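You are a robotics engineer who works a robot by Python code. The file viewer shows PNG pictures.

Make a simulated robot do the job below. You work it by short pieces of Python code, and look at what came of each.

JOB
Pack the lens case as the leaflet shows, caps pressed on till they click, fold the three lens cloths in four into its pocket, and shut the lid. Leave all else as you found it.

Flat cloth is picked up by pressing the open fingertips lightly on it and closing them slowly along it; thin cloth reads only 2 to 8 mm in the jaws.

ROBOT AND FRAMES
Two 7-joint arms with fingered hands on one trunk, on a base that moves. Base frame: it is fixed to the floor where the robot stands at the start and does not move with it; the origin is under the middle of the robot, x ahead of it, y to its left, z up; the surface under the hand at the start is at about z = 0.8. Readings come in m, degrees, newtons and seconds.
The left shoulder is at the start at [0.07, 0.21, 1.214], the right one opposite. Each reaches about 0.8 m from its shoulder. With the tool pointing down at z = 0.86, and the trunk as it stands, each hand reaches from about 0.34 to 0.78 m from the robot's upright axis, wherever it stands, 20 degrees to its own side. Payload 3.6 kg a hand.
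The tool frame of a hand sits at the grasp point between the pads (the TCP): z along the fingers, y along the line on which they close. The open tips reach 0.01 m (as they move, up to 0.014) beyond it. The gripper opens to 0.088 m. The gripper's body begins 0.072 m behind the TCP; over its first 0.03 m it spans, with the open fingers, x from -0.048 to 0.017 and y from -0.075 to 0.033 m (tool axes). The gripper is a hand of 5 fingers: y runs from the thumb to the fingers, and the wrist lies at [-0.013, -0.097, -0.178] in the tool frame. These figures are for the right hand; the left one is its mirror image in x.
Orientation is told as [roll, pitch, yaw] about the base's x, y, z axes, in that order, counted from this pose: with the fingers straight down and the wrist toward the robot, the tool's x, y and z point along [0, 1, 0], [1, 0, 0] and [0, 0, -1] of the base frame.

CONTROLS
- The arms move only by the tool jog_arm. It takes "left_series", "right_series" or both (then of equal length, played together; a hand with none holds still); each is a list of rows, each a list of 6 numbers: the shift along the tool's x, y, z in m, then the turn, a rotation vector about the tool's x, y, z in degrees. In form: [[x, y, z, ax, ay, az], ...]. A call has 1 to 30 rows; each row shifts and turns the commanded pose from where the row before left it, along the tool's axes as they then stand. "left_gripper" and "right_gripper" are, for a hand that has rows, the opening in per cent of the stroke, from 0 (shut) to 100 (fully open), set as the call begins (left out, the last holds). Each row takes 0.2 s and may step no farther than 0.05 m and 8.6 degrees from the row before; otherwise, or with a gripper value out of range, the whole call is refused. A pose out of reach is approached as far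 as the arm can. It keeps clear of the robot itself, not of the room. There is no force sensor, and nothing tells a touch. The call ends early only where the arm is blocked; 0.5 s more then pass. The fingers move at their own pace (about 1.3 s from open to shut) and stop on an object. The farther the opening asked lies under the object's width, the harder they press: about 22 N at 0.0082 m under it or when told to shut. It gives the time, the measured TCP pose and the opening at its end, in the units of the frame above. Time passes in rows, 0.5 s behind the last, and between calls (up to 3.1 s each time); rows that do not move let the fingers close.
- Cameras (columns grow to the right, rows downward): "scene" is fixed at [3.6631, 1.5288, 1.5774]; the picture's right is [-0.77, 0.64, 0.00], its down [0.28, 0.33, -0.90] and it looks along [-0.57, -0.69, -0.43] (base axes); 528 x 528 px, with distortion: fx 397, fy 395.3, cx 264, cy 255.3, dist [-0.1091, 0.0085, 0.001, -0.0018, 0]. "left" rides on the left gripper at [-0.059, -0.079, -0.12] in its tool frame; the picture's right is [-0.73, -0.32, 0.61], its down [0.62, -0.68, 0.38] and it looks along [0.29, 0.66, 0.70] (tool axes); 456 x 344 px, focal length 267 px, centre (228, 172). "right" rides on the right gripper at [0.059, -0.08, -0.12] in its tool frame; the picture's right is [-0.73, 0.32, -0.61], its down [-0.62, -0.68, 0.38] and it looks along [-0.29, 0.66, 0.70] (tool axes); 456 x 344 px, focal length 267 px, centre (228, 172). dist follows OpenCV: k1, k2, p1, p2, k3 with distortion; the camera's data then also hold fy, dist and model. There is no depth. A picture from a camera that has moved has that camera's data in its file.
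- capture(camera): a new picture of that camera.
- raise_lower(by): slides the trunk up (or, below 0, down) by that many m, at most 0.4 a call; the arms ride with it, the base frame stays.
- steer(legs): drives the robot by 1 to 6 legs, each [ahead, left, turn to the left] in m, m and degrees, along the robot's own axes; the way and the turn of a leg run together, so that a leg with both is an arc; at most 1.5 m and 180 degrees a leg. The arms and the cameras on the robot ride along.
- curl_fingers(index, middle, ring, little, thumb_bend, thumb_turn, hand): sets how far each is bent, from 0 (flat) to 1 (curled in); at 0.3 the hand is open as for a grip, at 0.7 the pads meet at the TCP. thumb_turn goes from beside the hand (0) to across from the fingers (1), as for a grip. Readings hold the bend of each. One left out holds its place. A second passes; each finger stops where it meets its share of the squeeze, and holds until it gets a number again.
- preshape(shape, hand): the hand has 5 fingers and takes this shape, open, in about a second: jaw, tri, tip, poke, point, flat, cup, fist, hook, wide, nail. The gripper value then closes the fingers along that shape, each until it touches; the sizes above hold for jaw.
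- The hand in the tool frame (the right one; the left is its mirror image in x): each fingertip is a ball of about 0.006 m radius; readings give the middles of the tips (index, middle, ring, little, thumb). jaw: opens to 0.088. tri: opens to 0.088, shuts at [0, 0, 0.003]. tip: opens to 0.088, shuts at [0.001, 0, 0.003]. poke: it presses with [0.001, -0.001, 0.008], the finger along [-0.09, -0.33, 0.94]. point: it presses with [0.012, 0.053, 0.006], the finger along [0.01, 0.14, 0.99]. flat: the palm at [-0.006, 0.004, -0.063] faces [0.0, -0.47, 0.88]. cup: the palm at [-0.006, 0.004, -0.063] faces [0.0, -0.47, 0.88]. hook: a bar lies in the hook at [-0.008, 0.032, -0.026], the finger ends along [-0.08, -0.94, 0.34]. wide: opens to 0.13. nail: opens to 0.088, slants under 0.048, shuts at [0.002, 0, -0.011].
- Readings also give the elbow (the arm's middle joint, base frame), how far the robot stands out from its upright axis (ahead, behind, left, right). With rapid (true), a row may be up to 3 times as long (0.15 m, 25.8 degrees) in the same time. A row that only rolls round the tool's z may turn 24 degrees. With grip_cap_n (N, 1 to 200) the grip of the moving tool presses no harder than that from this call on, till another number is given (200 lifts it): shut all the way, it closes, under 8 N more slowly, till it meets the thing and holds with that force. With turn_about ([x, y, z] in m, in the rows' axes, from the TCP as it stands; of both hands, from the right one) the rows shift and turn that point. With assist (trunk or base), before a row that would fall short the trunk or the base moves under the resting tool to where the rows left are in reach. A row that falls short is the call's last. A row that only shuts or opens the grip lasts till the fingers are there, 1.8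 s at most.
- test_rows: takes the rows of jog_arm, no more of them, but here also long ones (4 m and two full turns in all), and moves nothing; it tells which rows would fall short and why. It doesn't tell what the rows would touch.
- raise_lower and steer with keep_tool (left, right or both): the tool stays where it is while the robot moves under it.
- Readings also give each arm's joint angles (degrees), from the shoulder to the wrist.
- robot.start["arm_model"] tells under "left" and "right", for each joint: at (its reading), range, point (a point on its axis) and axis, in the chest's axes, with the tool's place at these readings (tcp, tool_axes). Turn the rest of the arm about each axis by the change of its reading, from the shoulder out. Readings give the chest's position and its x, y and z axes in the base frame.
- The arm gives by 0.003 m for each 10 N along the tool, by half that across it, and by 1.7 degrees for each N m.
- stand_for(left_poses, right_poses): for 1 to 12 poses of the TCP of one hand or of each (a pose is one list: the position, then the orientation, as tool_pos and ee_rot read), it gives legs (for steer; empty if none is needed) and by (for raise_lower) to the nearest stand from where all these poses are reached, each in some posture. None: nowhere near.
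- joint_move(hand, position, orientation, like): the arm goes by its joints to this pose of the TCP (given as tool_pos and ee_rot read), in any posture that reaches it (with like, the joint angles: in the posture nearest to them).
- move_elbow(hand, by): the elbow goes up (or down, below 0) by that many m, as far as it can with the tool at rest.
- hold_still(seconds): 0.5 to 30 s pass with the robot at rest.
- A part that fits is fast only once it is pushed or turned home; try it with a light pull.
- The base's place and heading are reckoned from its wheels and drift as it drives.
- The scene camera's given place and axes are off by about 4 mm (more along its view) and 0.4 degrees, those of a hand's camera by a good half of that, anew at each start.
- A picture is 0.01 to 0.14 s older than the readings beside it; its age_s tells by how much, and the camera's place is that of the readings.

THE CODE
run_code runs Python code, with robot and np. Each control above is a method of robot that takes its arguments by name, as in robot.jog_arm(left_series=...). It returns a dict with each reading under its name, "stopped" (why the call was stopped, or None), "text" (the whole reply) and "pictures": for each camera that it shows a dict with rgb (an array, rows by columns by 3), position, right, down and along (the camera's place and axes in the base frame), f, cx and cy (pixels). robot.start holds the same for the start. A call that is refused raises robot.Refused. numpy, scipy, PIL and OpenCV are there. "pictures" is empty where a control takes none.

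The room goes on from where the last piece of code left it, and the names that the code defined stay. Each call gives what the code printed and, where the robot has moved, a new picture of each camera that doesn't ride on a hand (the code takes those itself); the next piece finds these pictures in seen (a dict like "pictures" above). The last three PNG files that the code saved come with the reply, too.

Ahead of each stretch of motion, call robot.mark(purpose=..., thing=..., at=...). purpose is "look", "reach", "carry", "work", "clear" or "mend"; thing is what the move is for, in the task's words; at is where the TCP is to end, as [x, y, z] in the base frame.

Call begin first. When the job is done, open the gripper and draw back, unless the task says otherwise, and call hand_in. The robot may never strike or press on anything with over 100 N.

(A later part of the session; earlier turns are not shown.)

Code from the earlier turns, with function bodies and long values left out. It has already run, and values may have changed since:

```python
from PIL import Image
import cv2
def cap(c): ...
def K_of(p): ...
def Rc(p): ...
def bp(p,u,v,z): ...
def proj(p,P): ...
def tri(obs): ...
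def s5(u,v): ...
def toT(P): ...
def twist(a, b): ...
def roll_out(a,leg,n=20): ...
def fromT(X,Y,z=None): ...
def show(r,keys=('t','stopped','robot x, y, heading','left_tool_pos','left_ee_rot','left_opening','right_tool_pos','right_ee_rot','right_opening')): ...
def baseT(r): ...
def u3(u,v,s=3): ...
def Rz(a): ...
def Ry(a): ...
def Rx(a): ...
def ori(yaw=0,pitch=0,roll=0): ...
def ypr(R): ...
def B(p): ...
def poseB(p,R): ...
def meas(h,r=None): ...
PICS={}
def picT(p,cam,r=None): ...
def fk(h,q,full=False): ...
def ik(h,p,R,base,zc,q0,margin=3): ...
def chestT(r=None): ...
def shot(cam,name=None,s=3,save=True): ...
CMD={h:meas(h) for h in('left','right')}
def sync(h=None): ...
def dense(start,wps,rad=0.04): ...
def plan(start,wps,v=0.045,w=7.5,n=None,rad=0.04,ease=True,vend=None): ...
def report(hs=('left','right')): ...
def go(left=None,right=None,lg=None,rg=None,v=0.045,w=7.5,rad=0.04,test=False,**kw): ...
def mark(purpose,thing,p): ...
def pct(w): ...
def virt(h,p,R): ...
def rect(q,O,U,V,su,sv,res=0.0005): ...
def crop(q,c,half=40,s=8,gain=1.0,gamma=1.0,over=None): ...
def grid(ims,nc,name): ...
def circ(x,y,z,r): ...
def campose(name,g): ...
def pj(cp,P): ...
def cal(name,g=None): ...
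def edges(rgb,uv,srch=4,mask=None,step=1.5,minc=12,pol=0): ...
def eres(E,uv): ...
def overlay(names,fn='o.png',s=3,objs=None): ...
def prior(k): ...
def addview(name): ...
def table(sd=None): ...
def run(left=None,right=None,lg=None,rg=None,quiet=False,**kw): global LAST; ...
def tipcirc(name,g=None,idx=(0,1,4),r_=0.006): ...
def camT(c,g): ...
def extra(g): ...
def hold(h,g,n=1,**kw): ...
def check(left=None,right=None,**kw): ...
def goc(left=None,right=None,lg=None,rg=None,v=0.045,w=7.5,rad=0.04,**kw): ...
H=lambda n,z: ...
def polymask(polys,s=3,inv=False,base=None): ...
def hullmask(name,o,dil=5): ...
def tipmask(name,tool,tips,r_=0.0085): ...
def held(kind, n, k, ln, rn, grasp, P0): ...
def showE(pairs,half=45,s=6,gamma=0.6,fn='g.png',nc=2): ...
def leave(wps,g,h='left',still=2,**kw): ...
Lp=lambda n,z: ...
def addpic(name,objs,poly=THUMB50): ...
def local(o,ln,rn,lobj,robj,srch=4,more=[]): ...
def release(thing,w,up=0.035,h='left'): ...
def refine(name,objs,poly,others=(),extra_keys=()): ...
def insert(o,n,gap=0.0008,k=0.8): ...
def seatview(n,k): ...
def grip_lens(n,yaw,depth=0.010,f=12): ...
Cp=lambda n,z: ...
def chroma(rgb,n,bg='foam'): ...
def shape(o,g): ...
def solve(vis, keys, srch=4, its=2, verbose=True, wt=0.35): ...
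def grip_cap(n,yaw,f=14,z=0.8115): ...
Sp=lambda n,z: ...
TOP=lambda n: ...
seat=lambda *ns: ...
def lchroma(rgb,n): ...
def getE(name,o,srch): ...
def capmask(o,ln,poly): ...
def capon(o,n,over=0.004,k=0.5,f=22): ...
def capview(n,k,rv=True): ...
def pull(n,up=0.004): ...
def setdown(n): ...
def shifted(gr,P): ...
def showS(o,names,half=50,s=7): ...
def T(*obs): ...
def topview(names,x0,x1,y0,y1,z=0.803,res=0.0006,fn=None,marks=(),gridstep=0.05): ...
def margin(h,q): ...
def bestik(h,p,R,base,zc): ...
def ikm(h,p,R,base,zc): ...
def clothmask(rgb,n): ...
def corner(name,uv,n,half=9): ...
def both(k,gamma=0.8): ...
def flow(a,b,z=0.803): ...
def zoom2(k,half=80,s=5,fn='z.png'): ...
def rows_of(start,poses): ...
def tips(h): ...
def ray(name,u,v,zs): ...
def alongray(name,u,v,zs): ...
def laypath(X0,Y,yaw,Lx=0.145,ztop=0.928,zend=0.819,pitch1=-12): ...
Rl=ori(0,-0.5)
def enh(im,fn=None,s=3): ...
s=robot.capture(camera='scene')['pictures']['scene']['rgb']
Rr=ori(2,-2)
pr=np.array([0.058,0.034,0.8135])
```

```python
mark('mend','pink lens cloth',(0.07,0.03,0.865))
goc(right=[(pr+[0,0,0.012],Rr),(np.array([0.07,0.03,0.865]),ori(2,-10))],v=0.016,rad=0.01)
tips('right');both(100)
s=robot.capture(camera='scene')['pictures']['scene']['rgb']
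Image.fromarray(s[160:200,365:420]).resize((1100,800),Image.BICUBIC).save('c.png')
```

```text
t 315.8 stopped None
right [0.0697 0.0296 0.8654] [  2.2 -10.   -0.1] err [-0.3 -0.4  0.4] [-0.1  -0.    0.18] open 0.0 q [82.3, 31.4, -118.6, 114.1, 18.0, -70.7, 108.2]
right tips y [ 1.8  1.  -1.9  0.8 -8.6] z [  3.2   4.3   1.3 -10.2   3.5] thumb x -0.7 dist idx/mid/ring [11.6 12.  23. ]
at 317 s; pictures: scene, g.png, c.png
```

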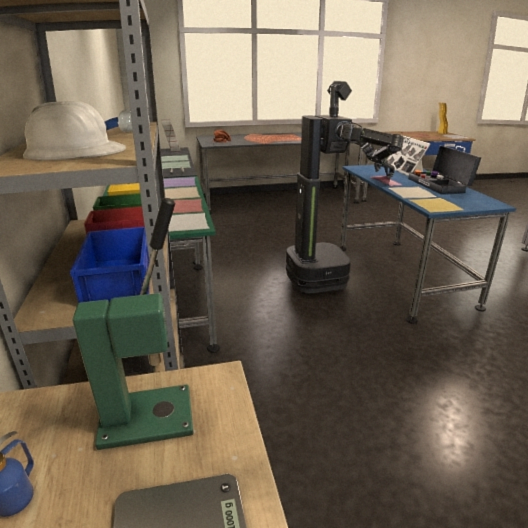

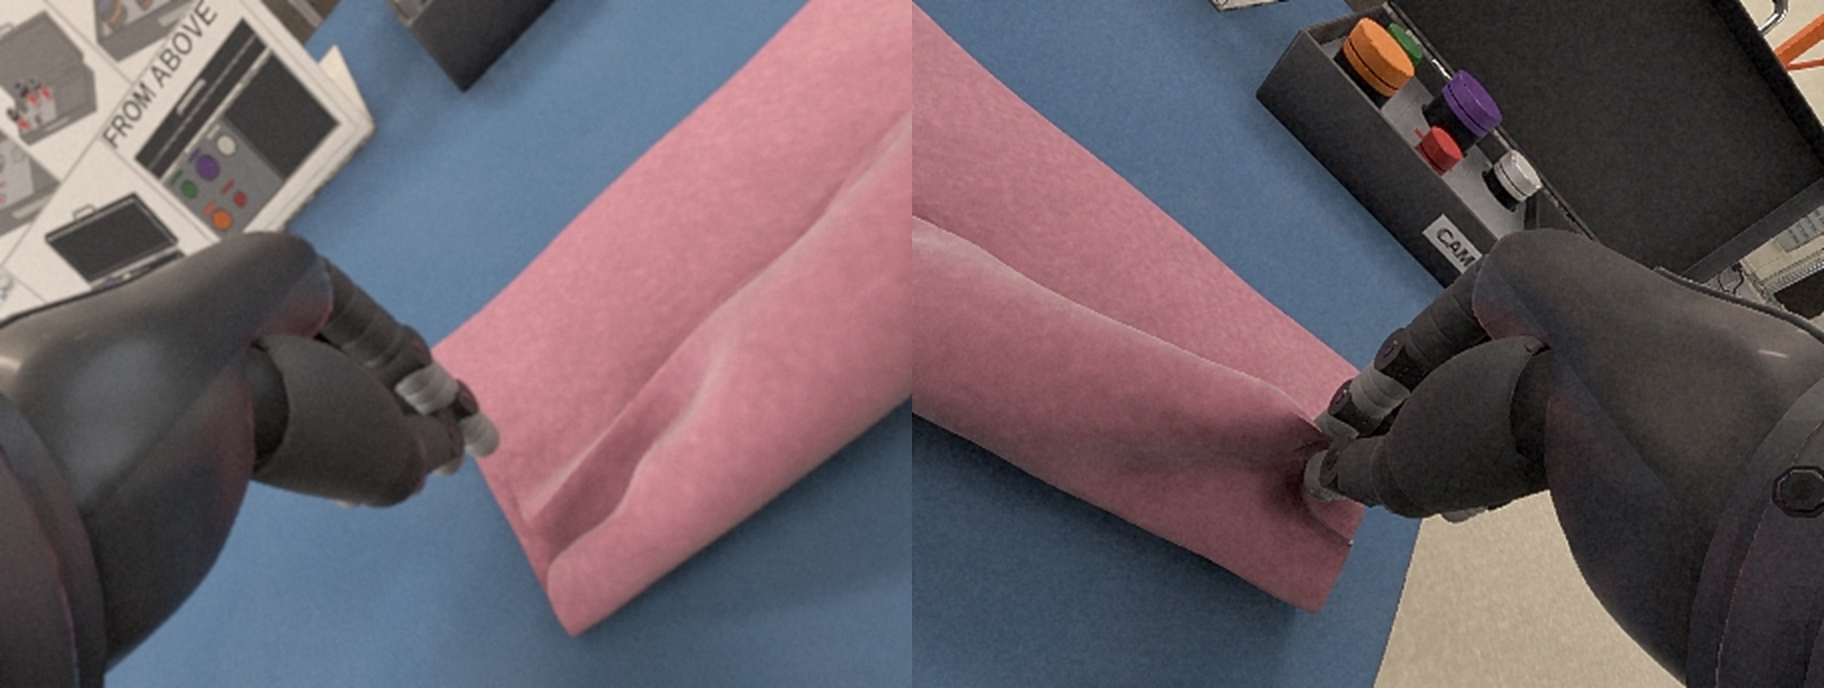

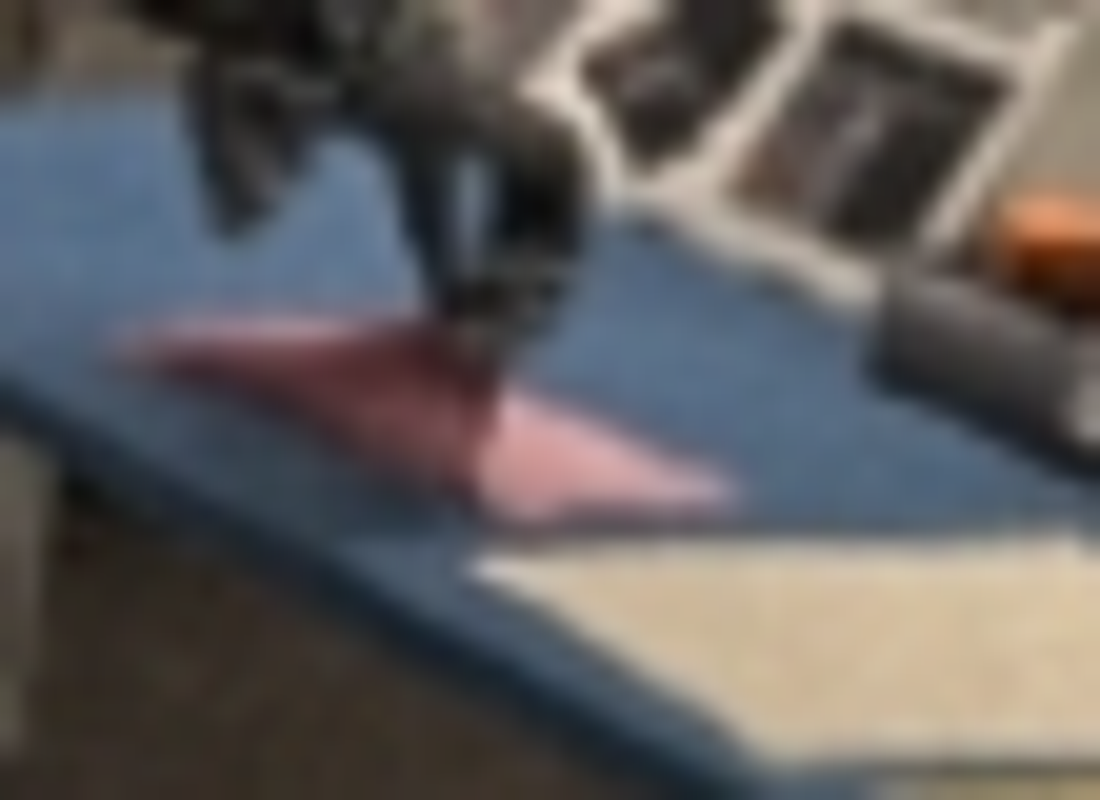

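```python
mark('mend','pink lens cloth',(0.008,0.026,0.82))
goc(right=[(np.array([0.078,0.027,0.846]),ori(2,-10)),(np.array([0.045,0.026,0.828]),ori(2,-10)),(np.array([0.006,0.026,0.819]),ori(2,-8))],v=0.013,rad=0.012)
tips('right');both(101)
topview(['r101','l101'],-0.05,0.25,-0.08,0.32,z=0.805,res=0.0004,fn='b.png');
s=robot.capture(camera='scene')['pictures']['scene']['rgb']
Image.fromarray(s[160:200,365:420]).resize((1100,800),Image.BICUBIC).save('c.png')
```

```text
t 319.4 stopped None
right [0.0061 0.0254 0.8198] [ 2.1 -8.2 -0. ] err [ 0.1 -0.6  0.8] [ 0.01 -0.2   0.1 ] open 0.0 q [75.4, 31.3, -123.0, 119.0, 9.7, -76.6, 114.7]
right tips y [ 1.8  1.  -1.9  0.8 -8.6] z [  3.2   4.3   1.3 -10.2   3.5] thumb x -0.7 dist idx/mid/ring [11.6 12.  23. ]
at 319 s; pictures: scene, g.png, b.png, c.png
```

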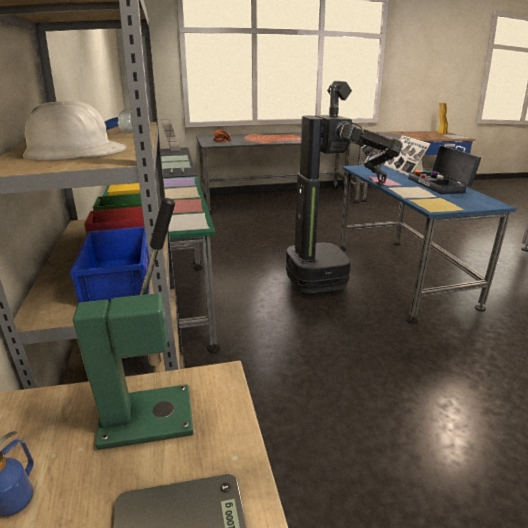

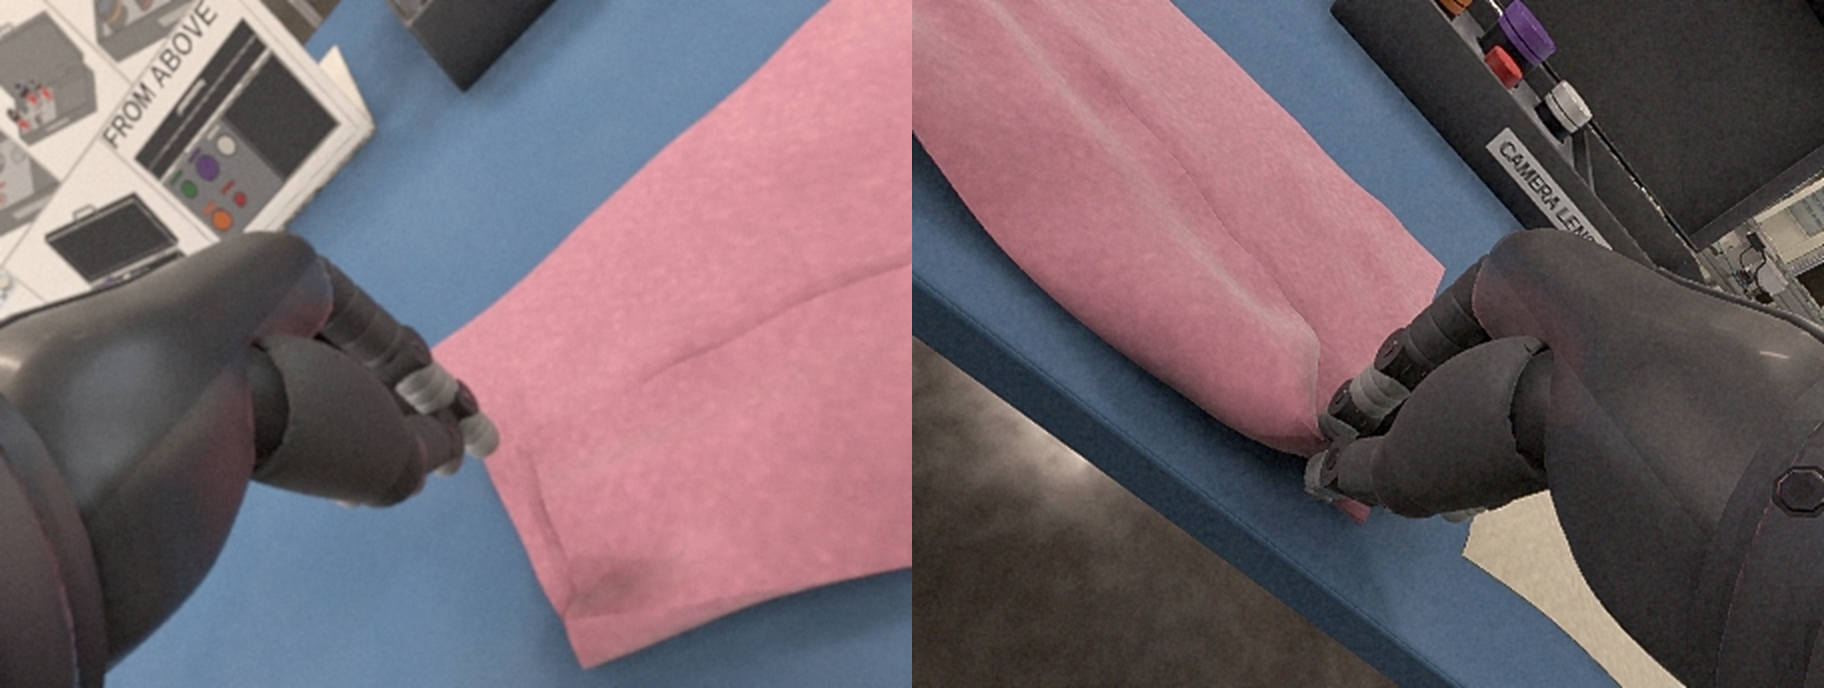

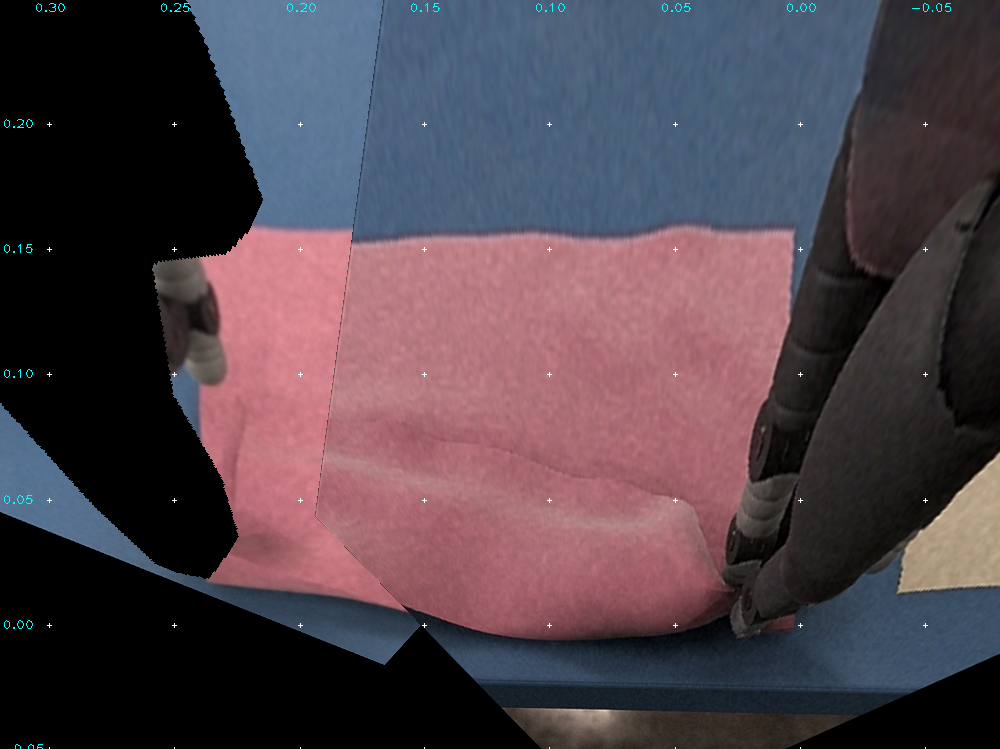

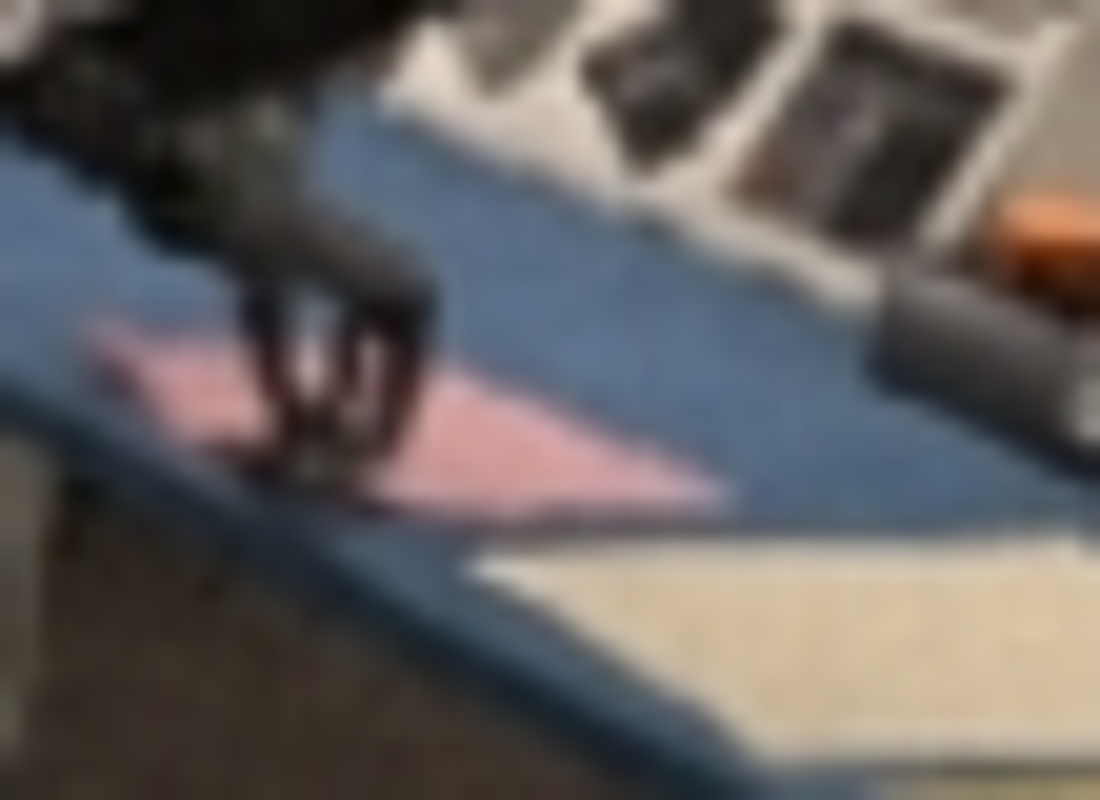

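```python
mark('clear','pink lens cloth',(0.05,0.0,0.865))
ps=[CMD['right']]*3+plan(CMD['right'],[(np.array([0.008,0.025,0.855]),ori(2,-5)),(np.array([0.06,0.0,0.868]),ori(2,-0.5))],v=0.02,rad=0.015)
run(right=ps,rg=pct(0.03))
tips('right');both(102)
topview(['r102','l102'],-0.05,0.25,-0.08,0.32,z=0.805,res=0.0004,fn='b.png');
grid([enh(PICS['l102']['rgb'][100:344,200:456],None,3),enh(PICS['r102']['rgb'][100:344,:256],None,3)],2,'a.png')
```

```text
t 322.5 stopped None
right [0.0596 0.0001 0.869 ] [ 2.1 -0.5  0.2] err [-0.4  0.1  1. ] [0.2  0.01 0.1 ] open 0.0295 q [86.0, 36.9, -118.2, 115.1, 30.8, -64.3, 100.0]
right tips y [ 21.4  20.7  20.6  22.8 -22.1] z [  3.    2.8   0.4 -10.3   3.6] thumb x -0.7 dist idx/mid/ring [43.9 43.7 48.2]
at 322 s; pictures: scene, g.png, b.png, a.png
```

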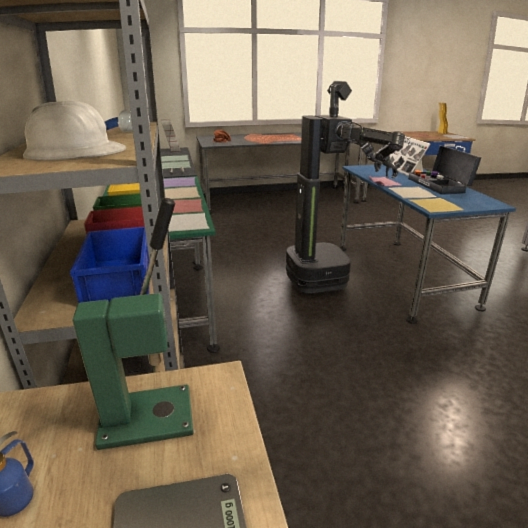

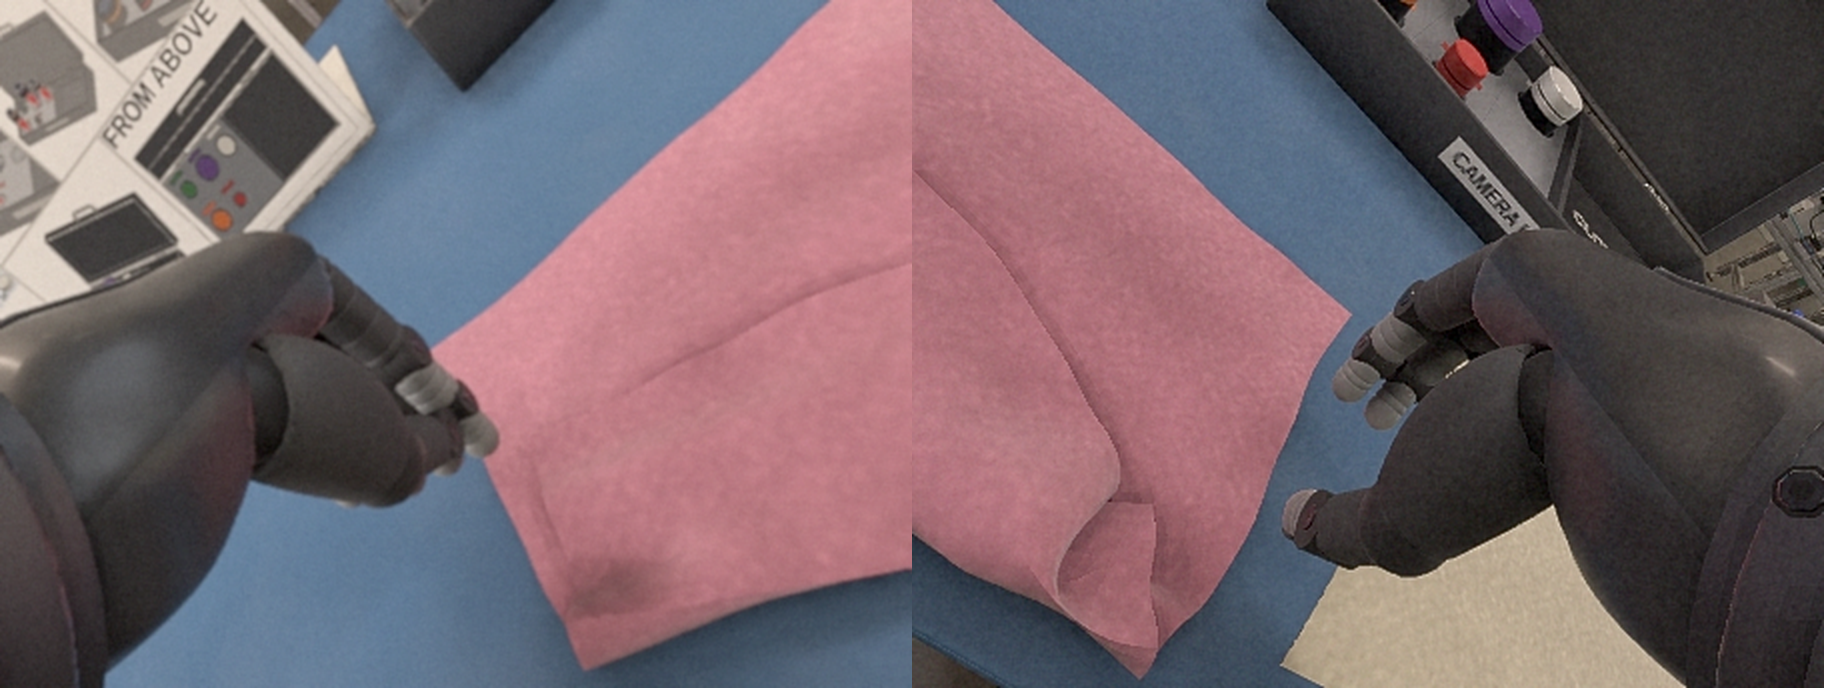

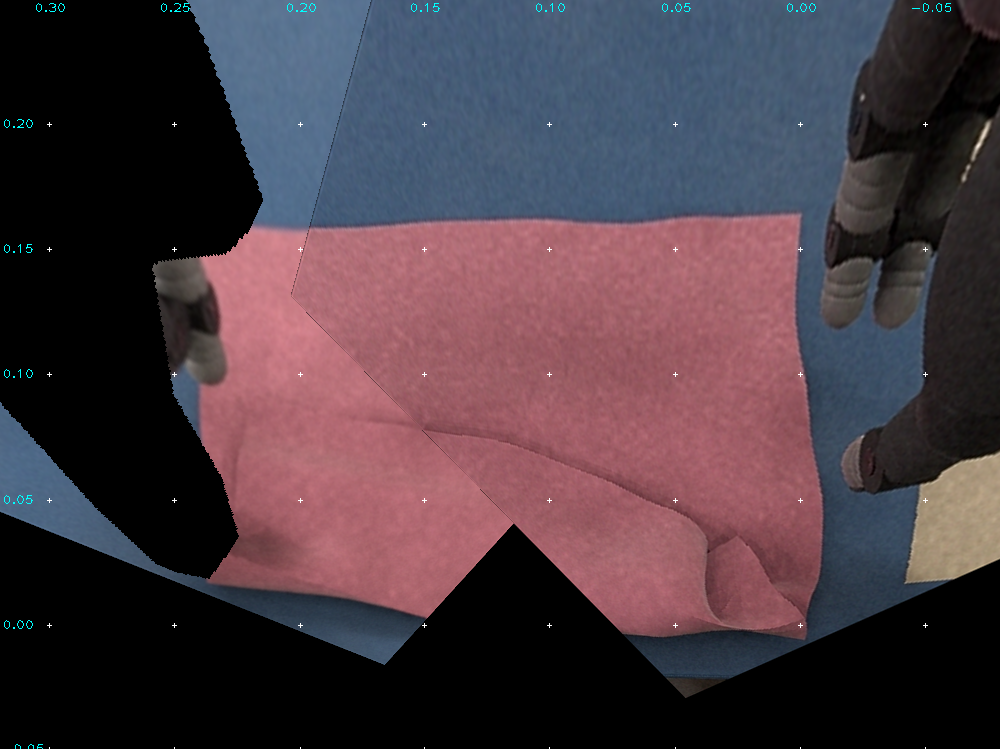

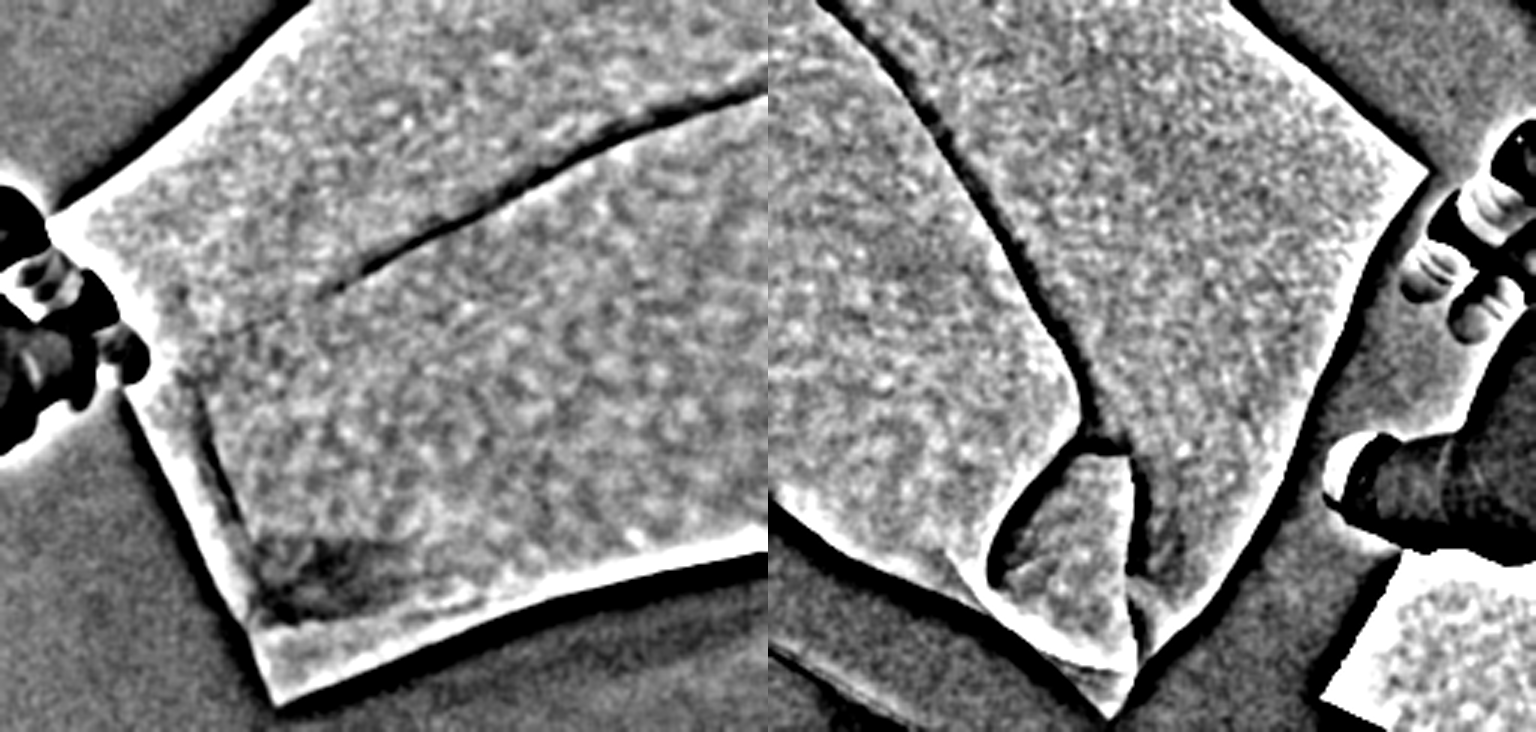

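```python
mark('work','pink lens cloth',(0.15,0.12,0.81))
Rr=ori(2,-0.5,-8);Rl=ori(0,-0.5)
goc(left=[(np.array([0.070,0.208,0.83]),Rl),(np.array([0.070,0.208,0.8092]),Rl)],right=[(np.array([0.022,0.018,0.84]),Rr),(np.array([0.019,0.020,0.8098]),Rr)],rg=0,v=0.015,rad=0.01)
tips('left');tips('right');shot('right','r103a',save=False);shot('left','l103a',save=False)
goc(left=[(np.array([0.115,0.222,0.8092]),Rl)],right=[(np.array([0.105,0.012,0.8098]),Rr)],v=0.014)
tips('left');tips('right');both(103)
topview(['r103','l103'],-0.05,0.25,-0.08,0.32,z=0.804,res=0.0004,fn='b.png');
grid([crop(PICS['l103a'],(260,220),100,4,gamma=1.1,gain=1.15),crop(PICS['r103a'],(195,220),100,4,gamma=1.1,gain=1.15)],2,'c.png')
```

```text
t 324.4 stopped None
left [0.0695 0.208  0.8104] [-0.  -0.5 -0.2] err [-0.5  0.   1.2] [-0.2 -0.  -0. ] open 0.0 q [78.6, 32.8, -119.4, 105.3, 25.1, -60.7, 103.7]
right [0.019  0.0192 0.8117] [ 2.  -0.6 -8. ] err [ 0.  -0.8  1.9] [ 0.  -0.1  0. ] open 0.0 q [79.1, 26.3, -122.9, 112.5, 25.2, -75.5, 106.5]
left tips y [-1.6  0.3 -2.6 -0.4  5.8] z [  2.5   2.6   0.4 -10.9  -1.6] thumb x 1.1 dist idx/mid/ring [11.  11.4 23.3]
right tips y [ 5.4  0.1 -0.6  0.2  1.4] z [ 3.2  3.3  1.7 -9.4  2.5] thumb x 0.7 dist idx/mid/ring [ 6.5 10.  24.4]
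t 326.9 stopped None
left [0.1149 0.2217 0.8105] [ 0.1 -0.5 -0.2] err [-0.1 -0.3  1.3] [-0.2 -0.   0.1] open 0.0 q [80.3, 31.2, -119.8, 95.8, 29.9, -52.9, 98.7]
right [0.1052 0.0119 0.8118] [ 2.1 -0.5 -8. ] err [ 0.2 -0.1  2. ] [-0.   0.   0.1] open 0.0 q [80.9, 24.1, -120.8, 95.4, 32.2, -62.3, 96.2]
left tips y [-1.6  0.2 -2.2 -0.4  5.5] z [  2.5   2.4   0.8 -10.9  -1. ] thumb x 0.5 dist idx/mid/ring [10.2 10.5 24.2]
right tips y [ 3.2  0.1 -1.3  0.2  1.4] z [ 2.8  3.3  0.  -9.4  2.5] thumb x 0.7 dist idx/mid/ring [ 6.6 10.  23.9]
at 327 s; pictures: scene, g.png, b.png, c.png
```

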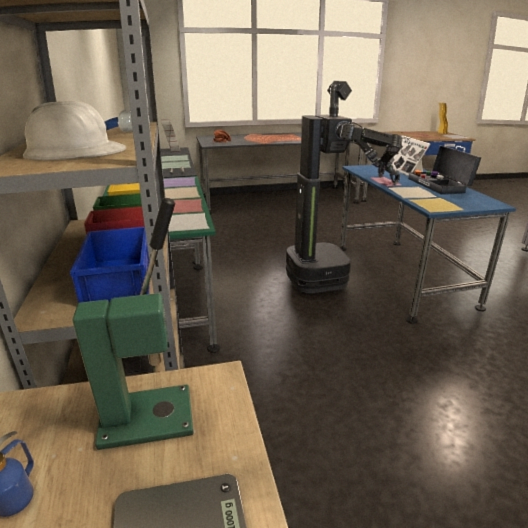

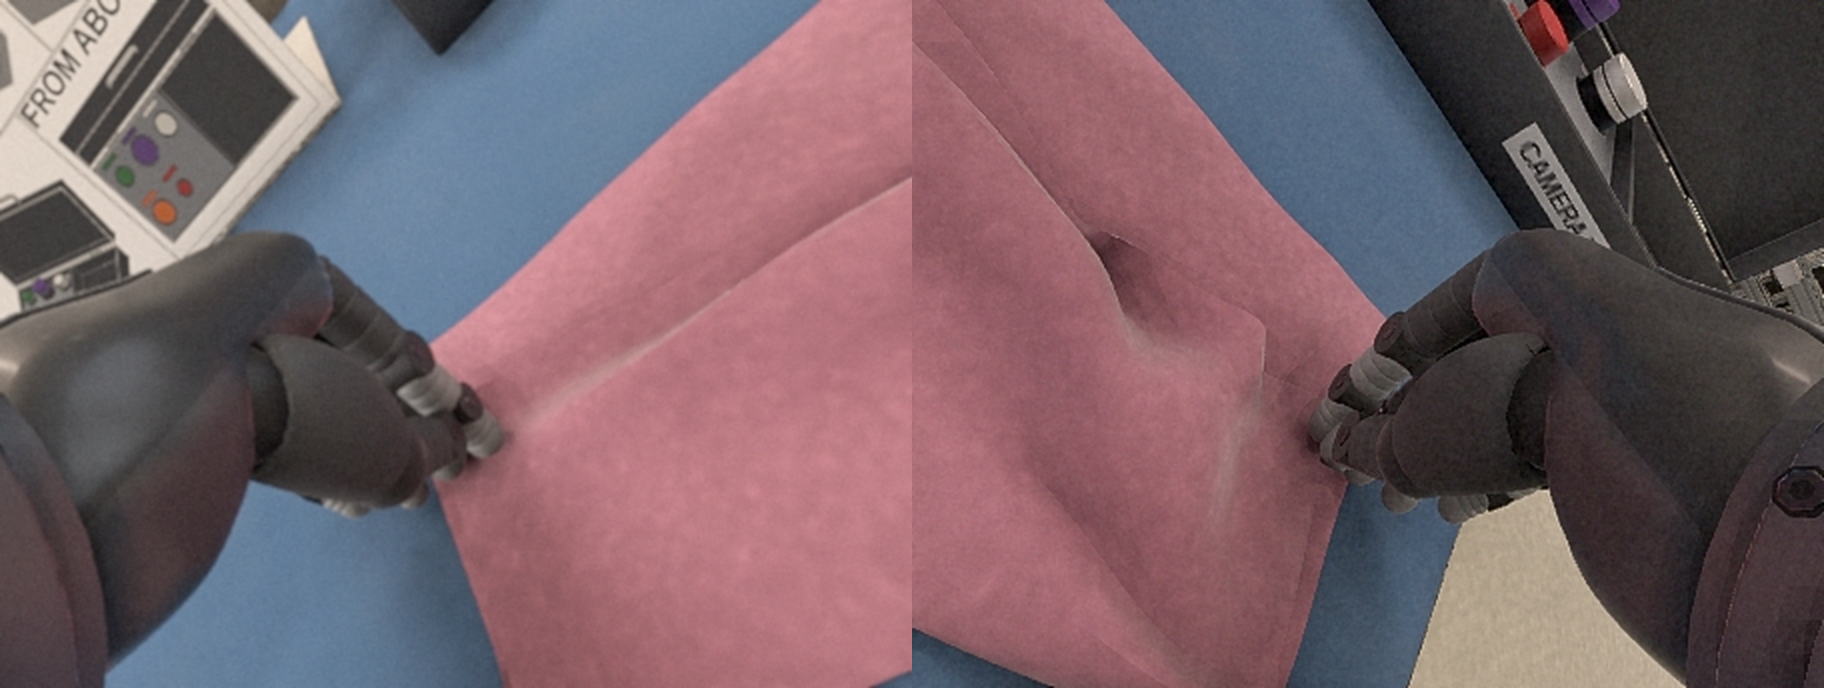

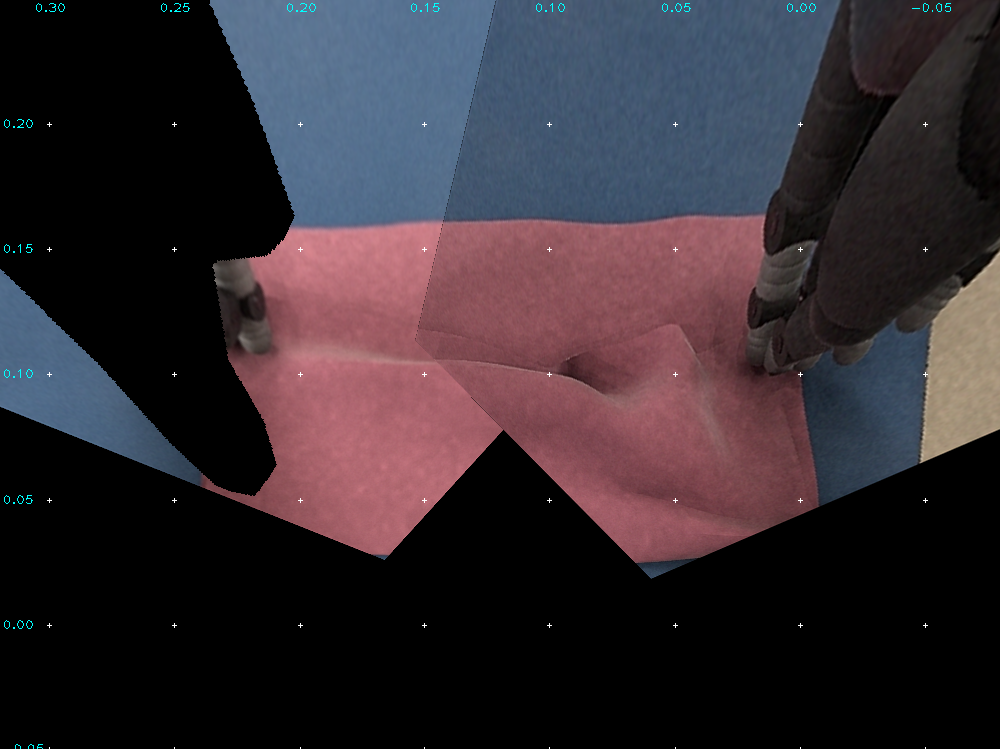

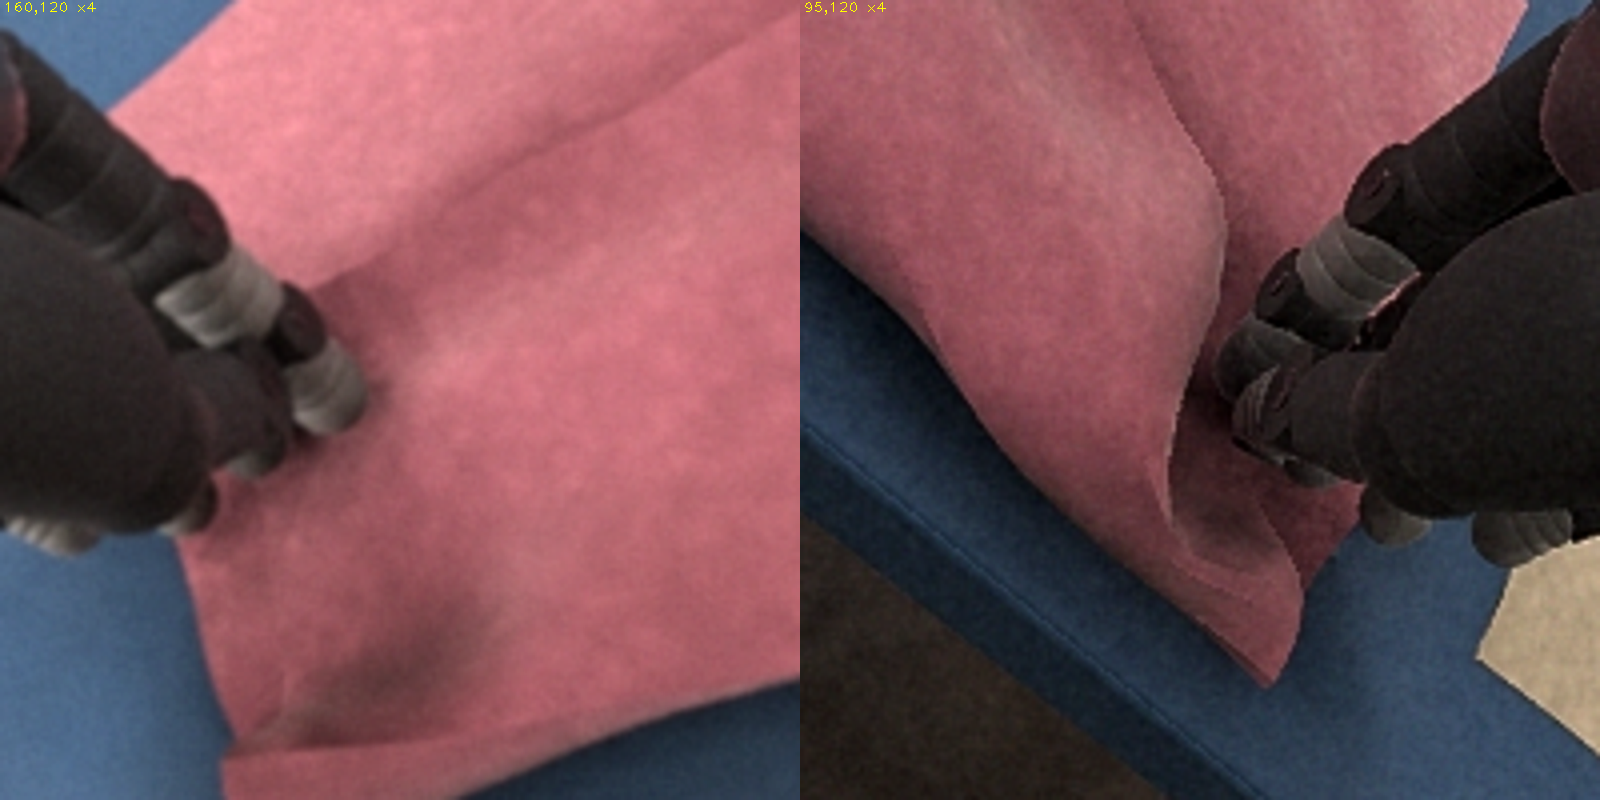

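```python
goc(left=[(np.array([0.147,0.229,0.8092]),Rl)],right=[(np.array([0.154,0.004,0.8098]),Rr)],v=0.014)
mark('clear','pink lens cloth',(0.13,0.12,0.89))
goc(left=[(np.array([0.147,0.229,0.835]),Rl),(np.array([0.13,0.26,0.90]),ori(0,-0.5))],right=[(np.array([0.154,0.004,0.835]),Rr),(np.array([0.13,-0.02,0.90]),ori(5,-0.5))],v=0.03,rad=0.015)
both(104)
topview(['r104','l104'],-0.05,0.25,-0.08,0.32,z=0.804,res=0.0004,fn='b.png');
```

```text
t 330.7 stopped None
left [0.1469 0.2289 0.8103] [ 0.  -0.5 -0.3] err [-0.1 -0.1  1.1] [-0.3  0.  -0. ] open 0.0 q [80.5, 29.6, -119.0, 88.3, 34.1, -48.1, 93.5]
right [0.1537 0.0037 0.8118] [ 2.1 -0.5 -8. ] err [-0.3 -0.3  2. ] [-0.  -0.   0.1] open 0.0 q [81.4, 21.6, -120.4, 84.0, 37.5, -54.9, 89.3]
t 332.5 stopped None
left [0.1301 0.2599 0.9004] [ 0.1 -0.5 -0.3] err [ 0.1 -0.1  0.4] [-0.3 -0.   0.1] open 0.0 q [93.8, 40.0, -120.3, 104.2, 42.1, -52.8, 88.9]
right [ 0.1302 -0.0204  0.9004] [ 5.  -0.6 -0.3] err [ 0.2 -0.4  0.4] [-0.29 -0.13 -0.  ] open 0.0 q [92.1, 36.8, -117.9, 103.3, 42.3, -53.0, 85.6]
at 333 s; pictures: scene, g.png, b.png
```

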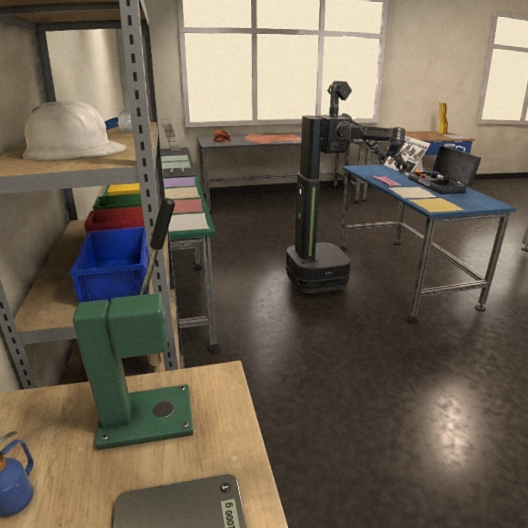

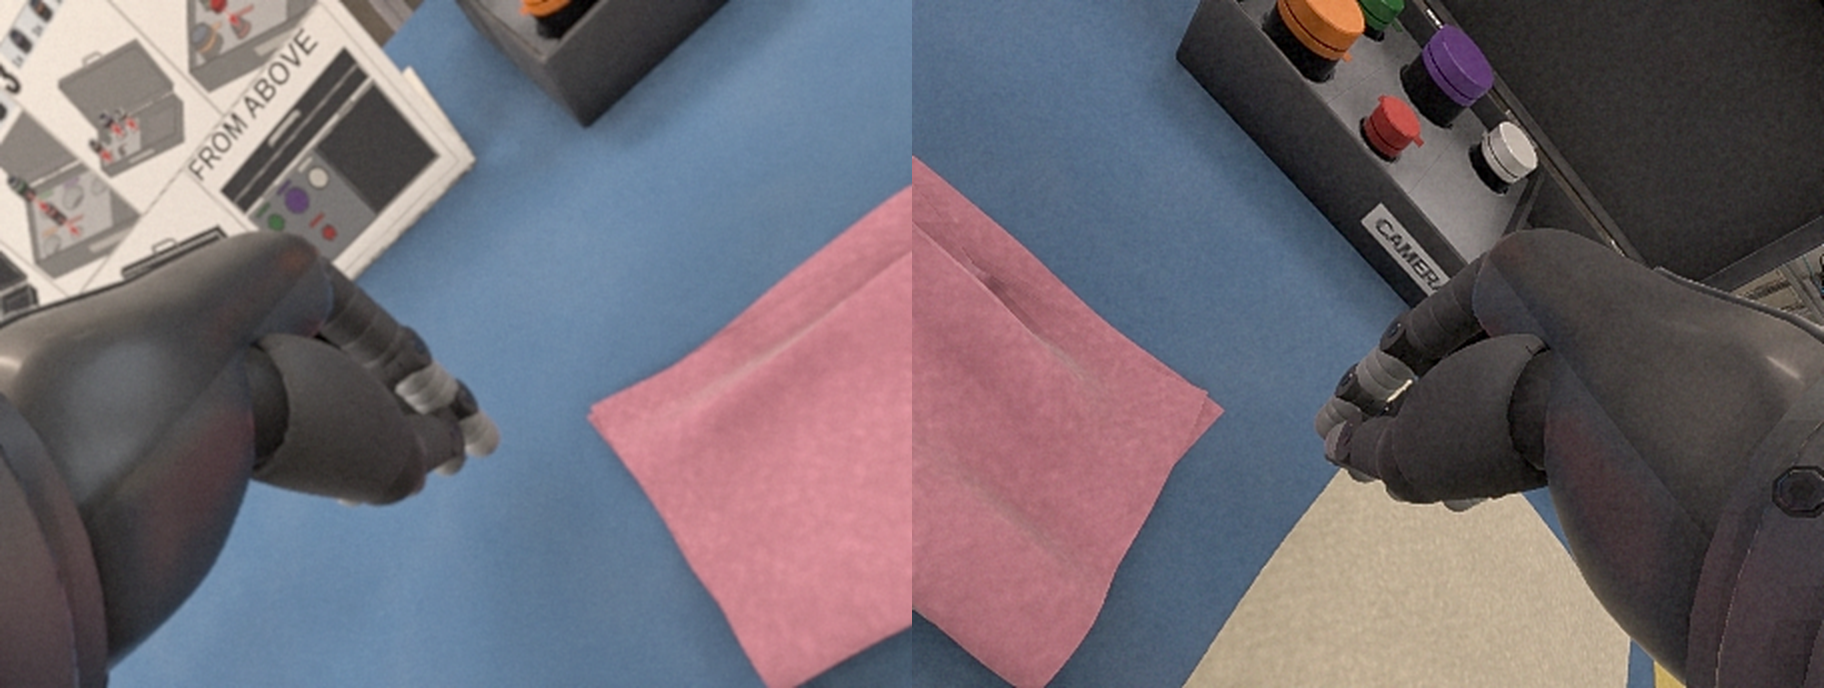

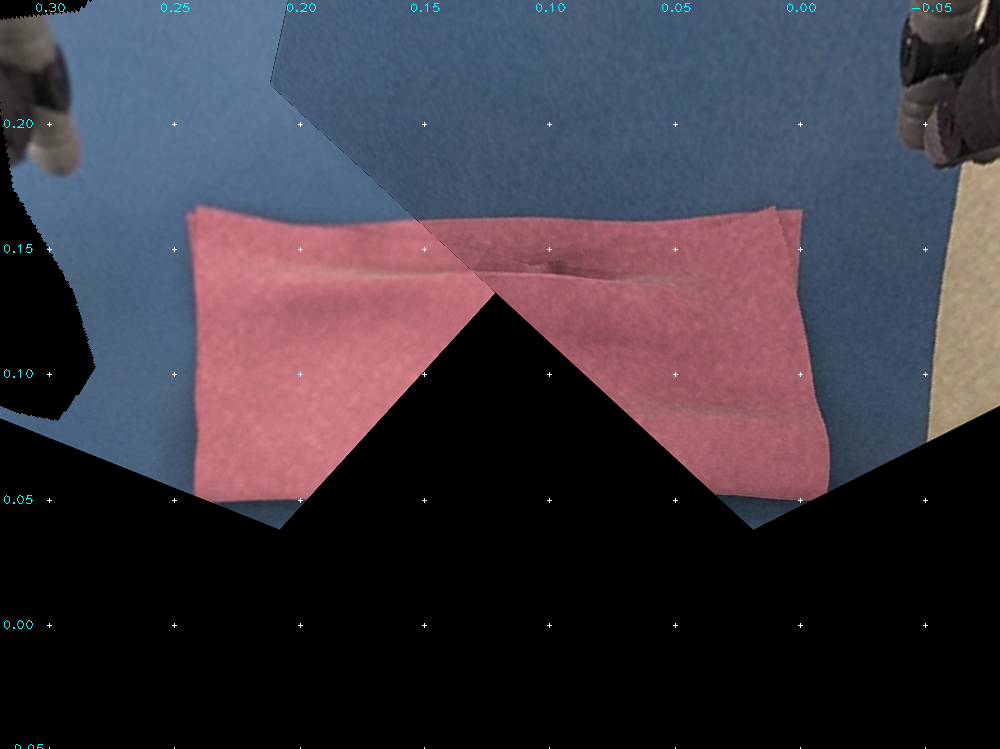

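```python
Rr=ori(90,-0.5)
mark('reach','pink lens cloth',(0.057,0.117,0.85))
w=[(np.array([0.10,0.04,0.895]),ori(45,-0.5)),(np.array([0.060,0.115,0.86]),Rr)]
wl=[(np.array([0.13,0.30,0.92]),ori(-20,-0.5))]
print(check(left=wl,right=w+[(np.array([0.057,0.117,0.807]),Rr)],v=0.04,w=8))
goc(left=wl,right=w,rg=100,v=0.04,w=8.4)
tips('right');both(105)
topview(['r105','l105'],-0.05,0.25,-0.08,0.32,z=0.804,res=0.0004,fn='b.png');
```

```text
True
t 336.9 stopped None
left [0.13   0.3008 0.9205] [-20.2  -0.6  -0. ] err [-0.   0.8  0.5] [-0.03 -0.09 -0.2 ] open 0.0 q [98.5, 49.9, -122.8, 103.5, 54.8, -34.9, 55.6]
right [0.0607 0.1142 0.8609] [90.1 -0.4 -0.1] err [ 0.7 -0.8  0.9] [-0.1 -0.1  0.1] open 0.0811 q [81.7, 24.5, -110.4, 85.3, 112.1, -34.5, -45.7]
right tips y [ 49.9  49.8  50.   46.6 -49.6] z [  2.    4.2   0.4 -14.6   0.7] thumb x -0.1 dist idx/mid/ring [ 99.6 100.  102.2]
at 337 s; pictures: scene, g.png, b.png
```

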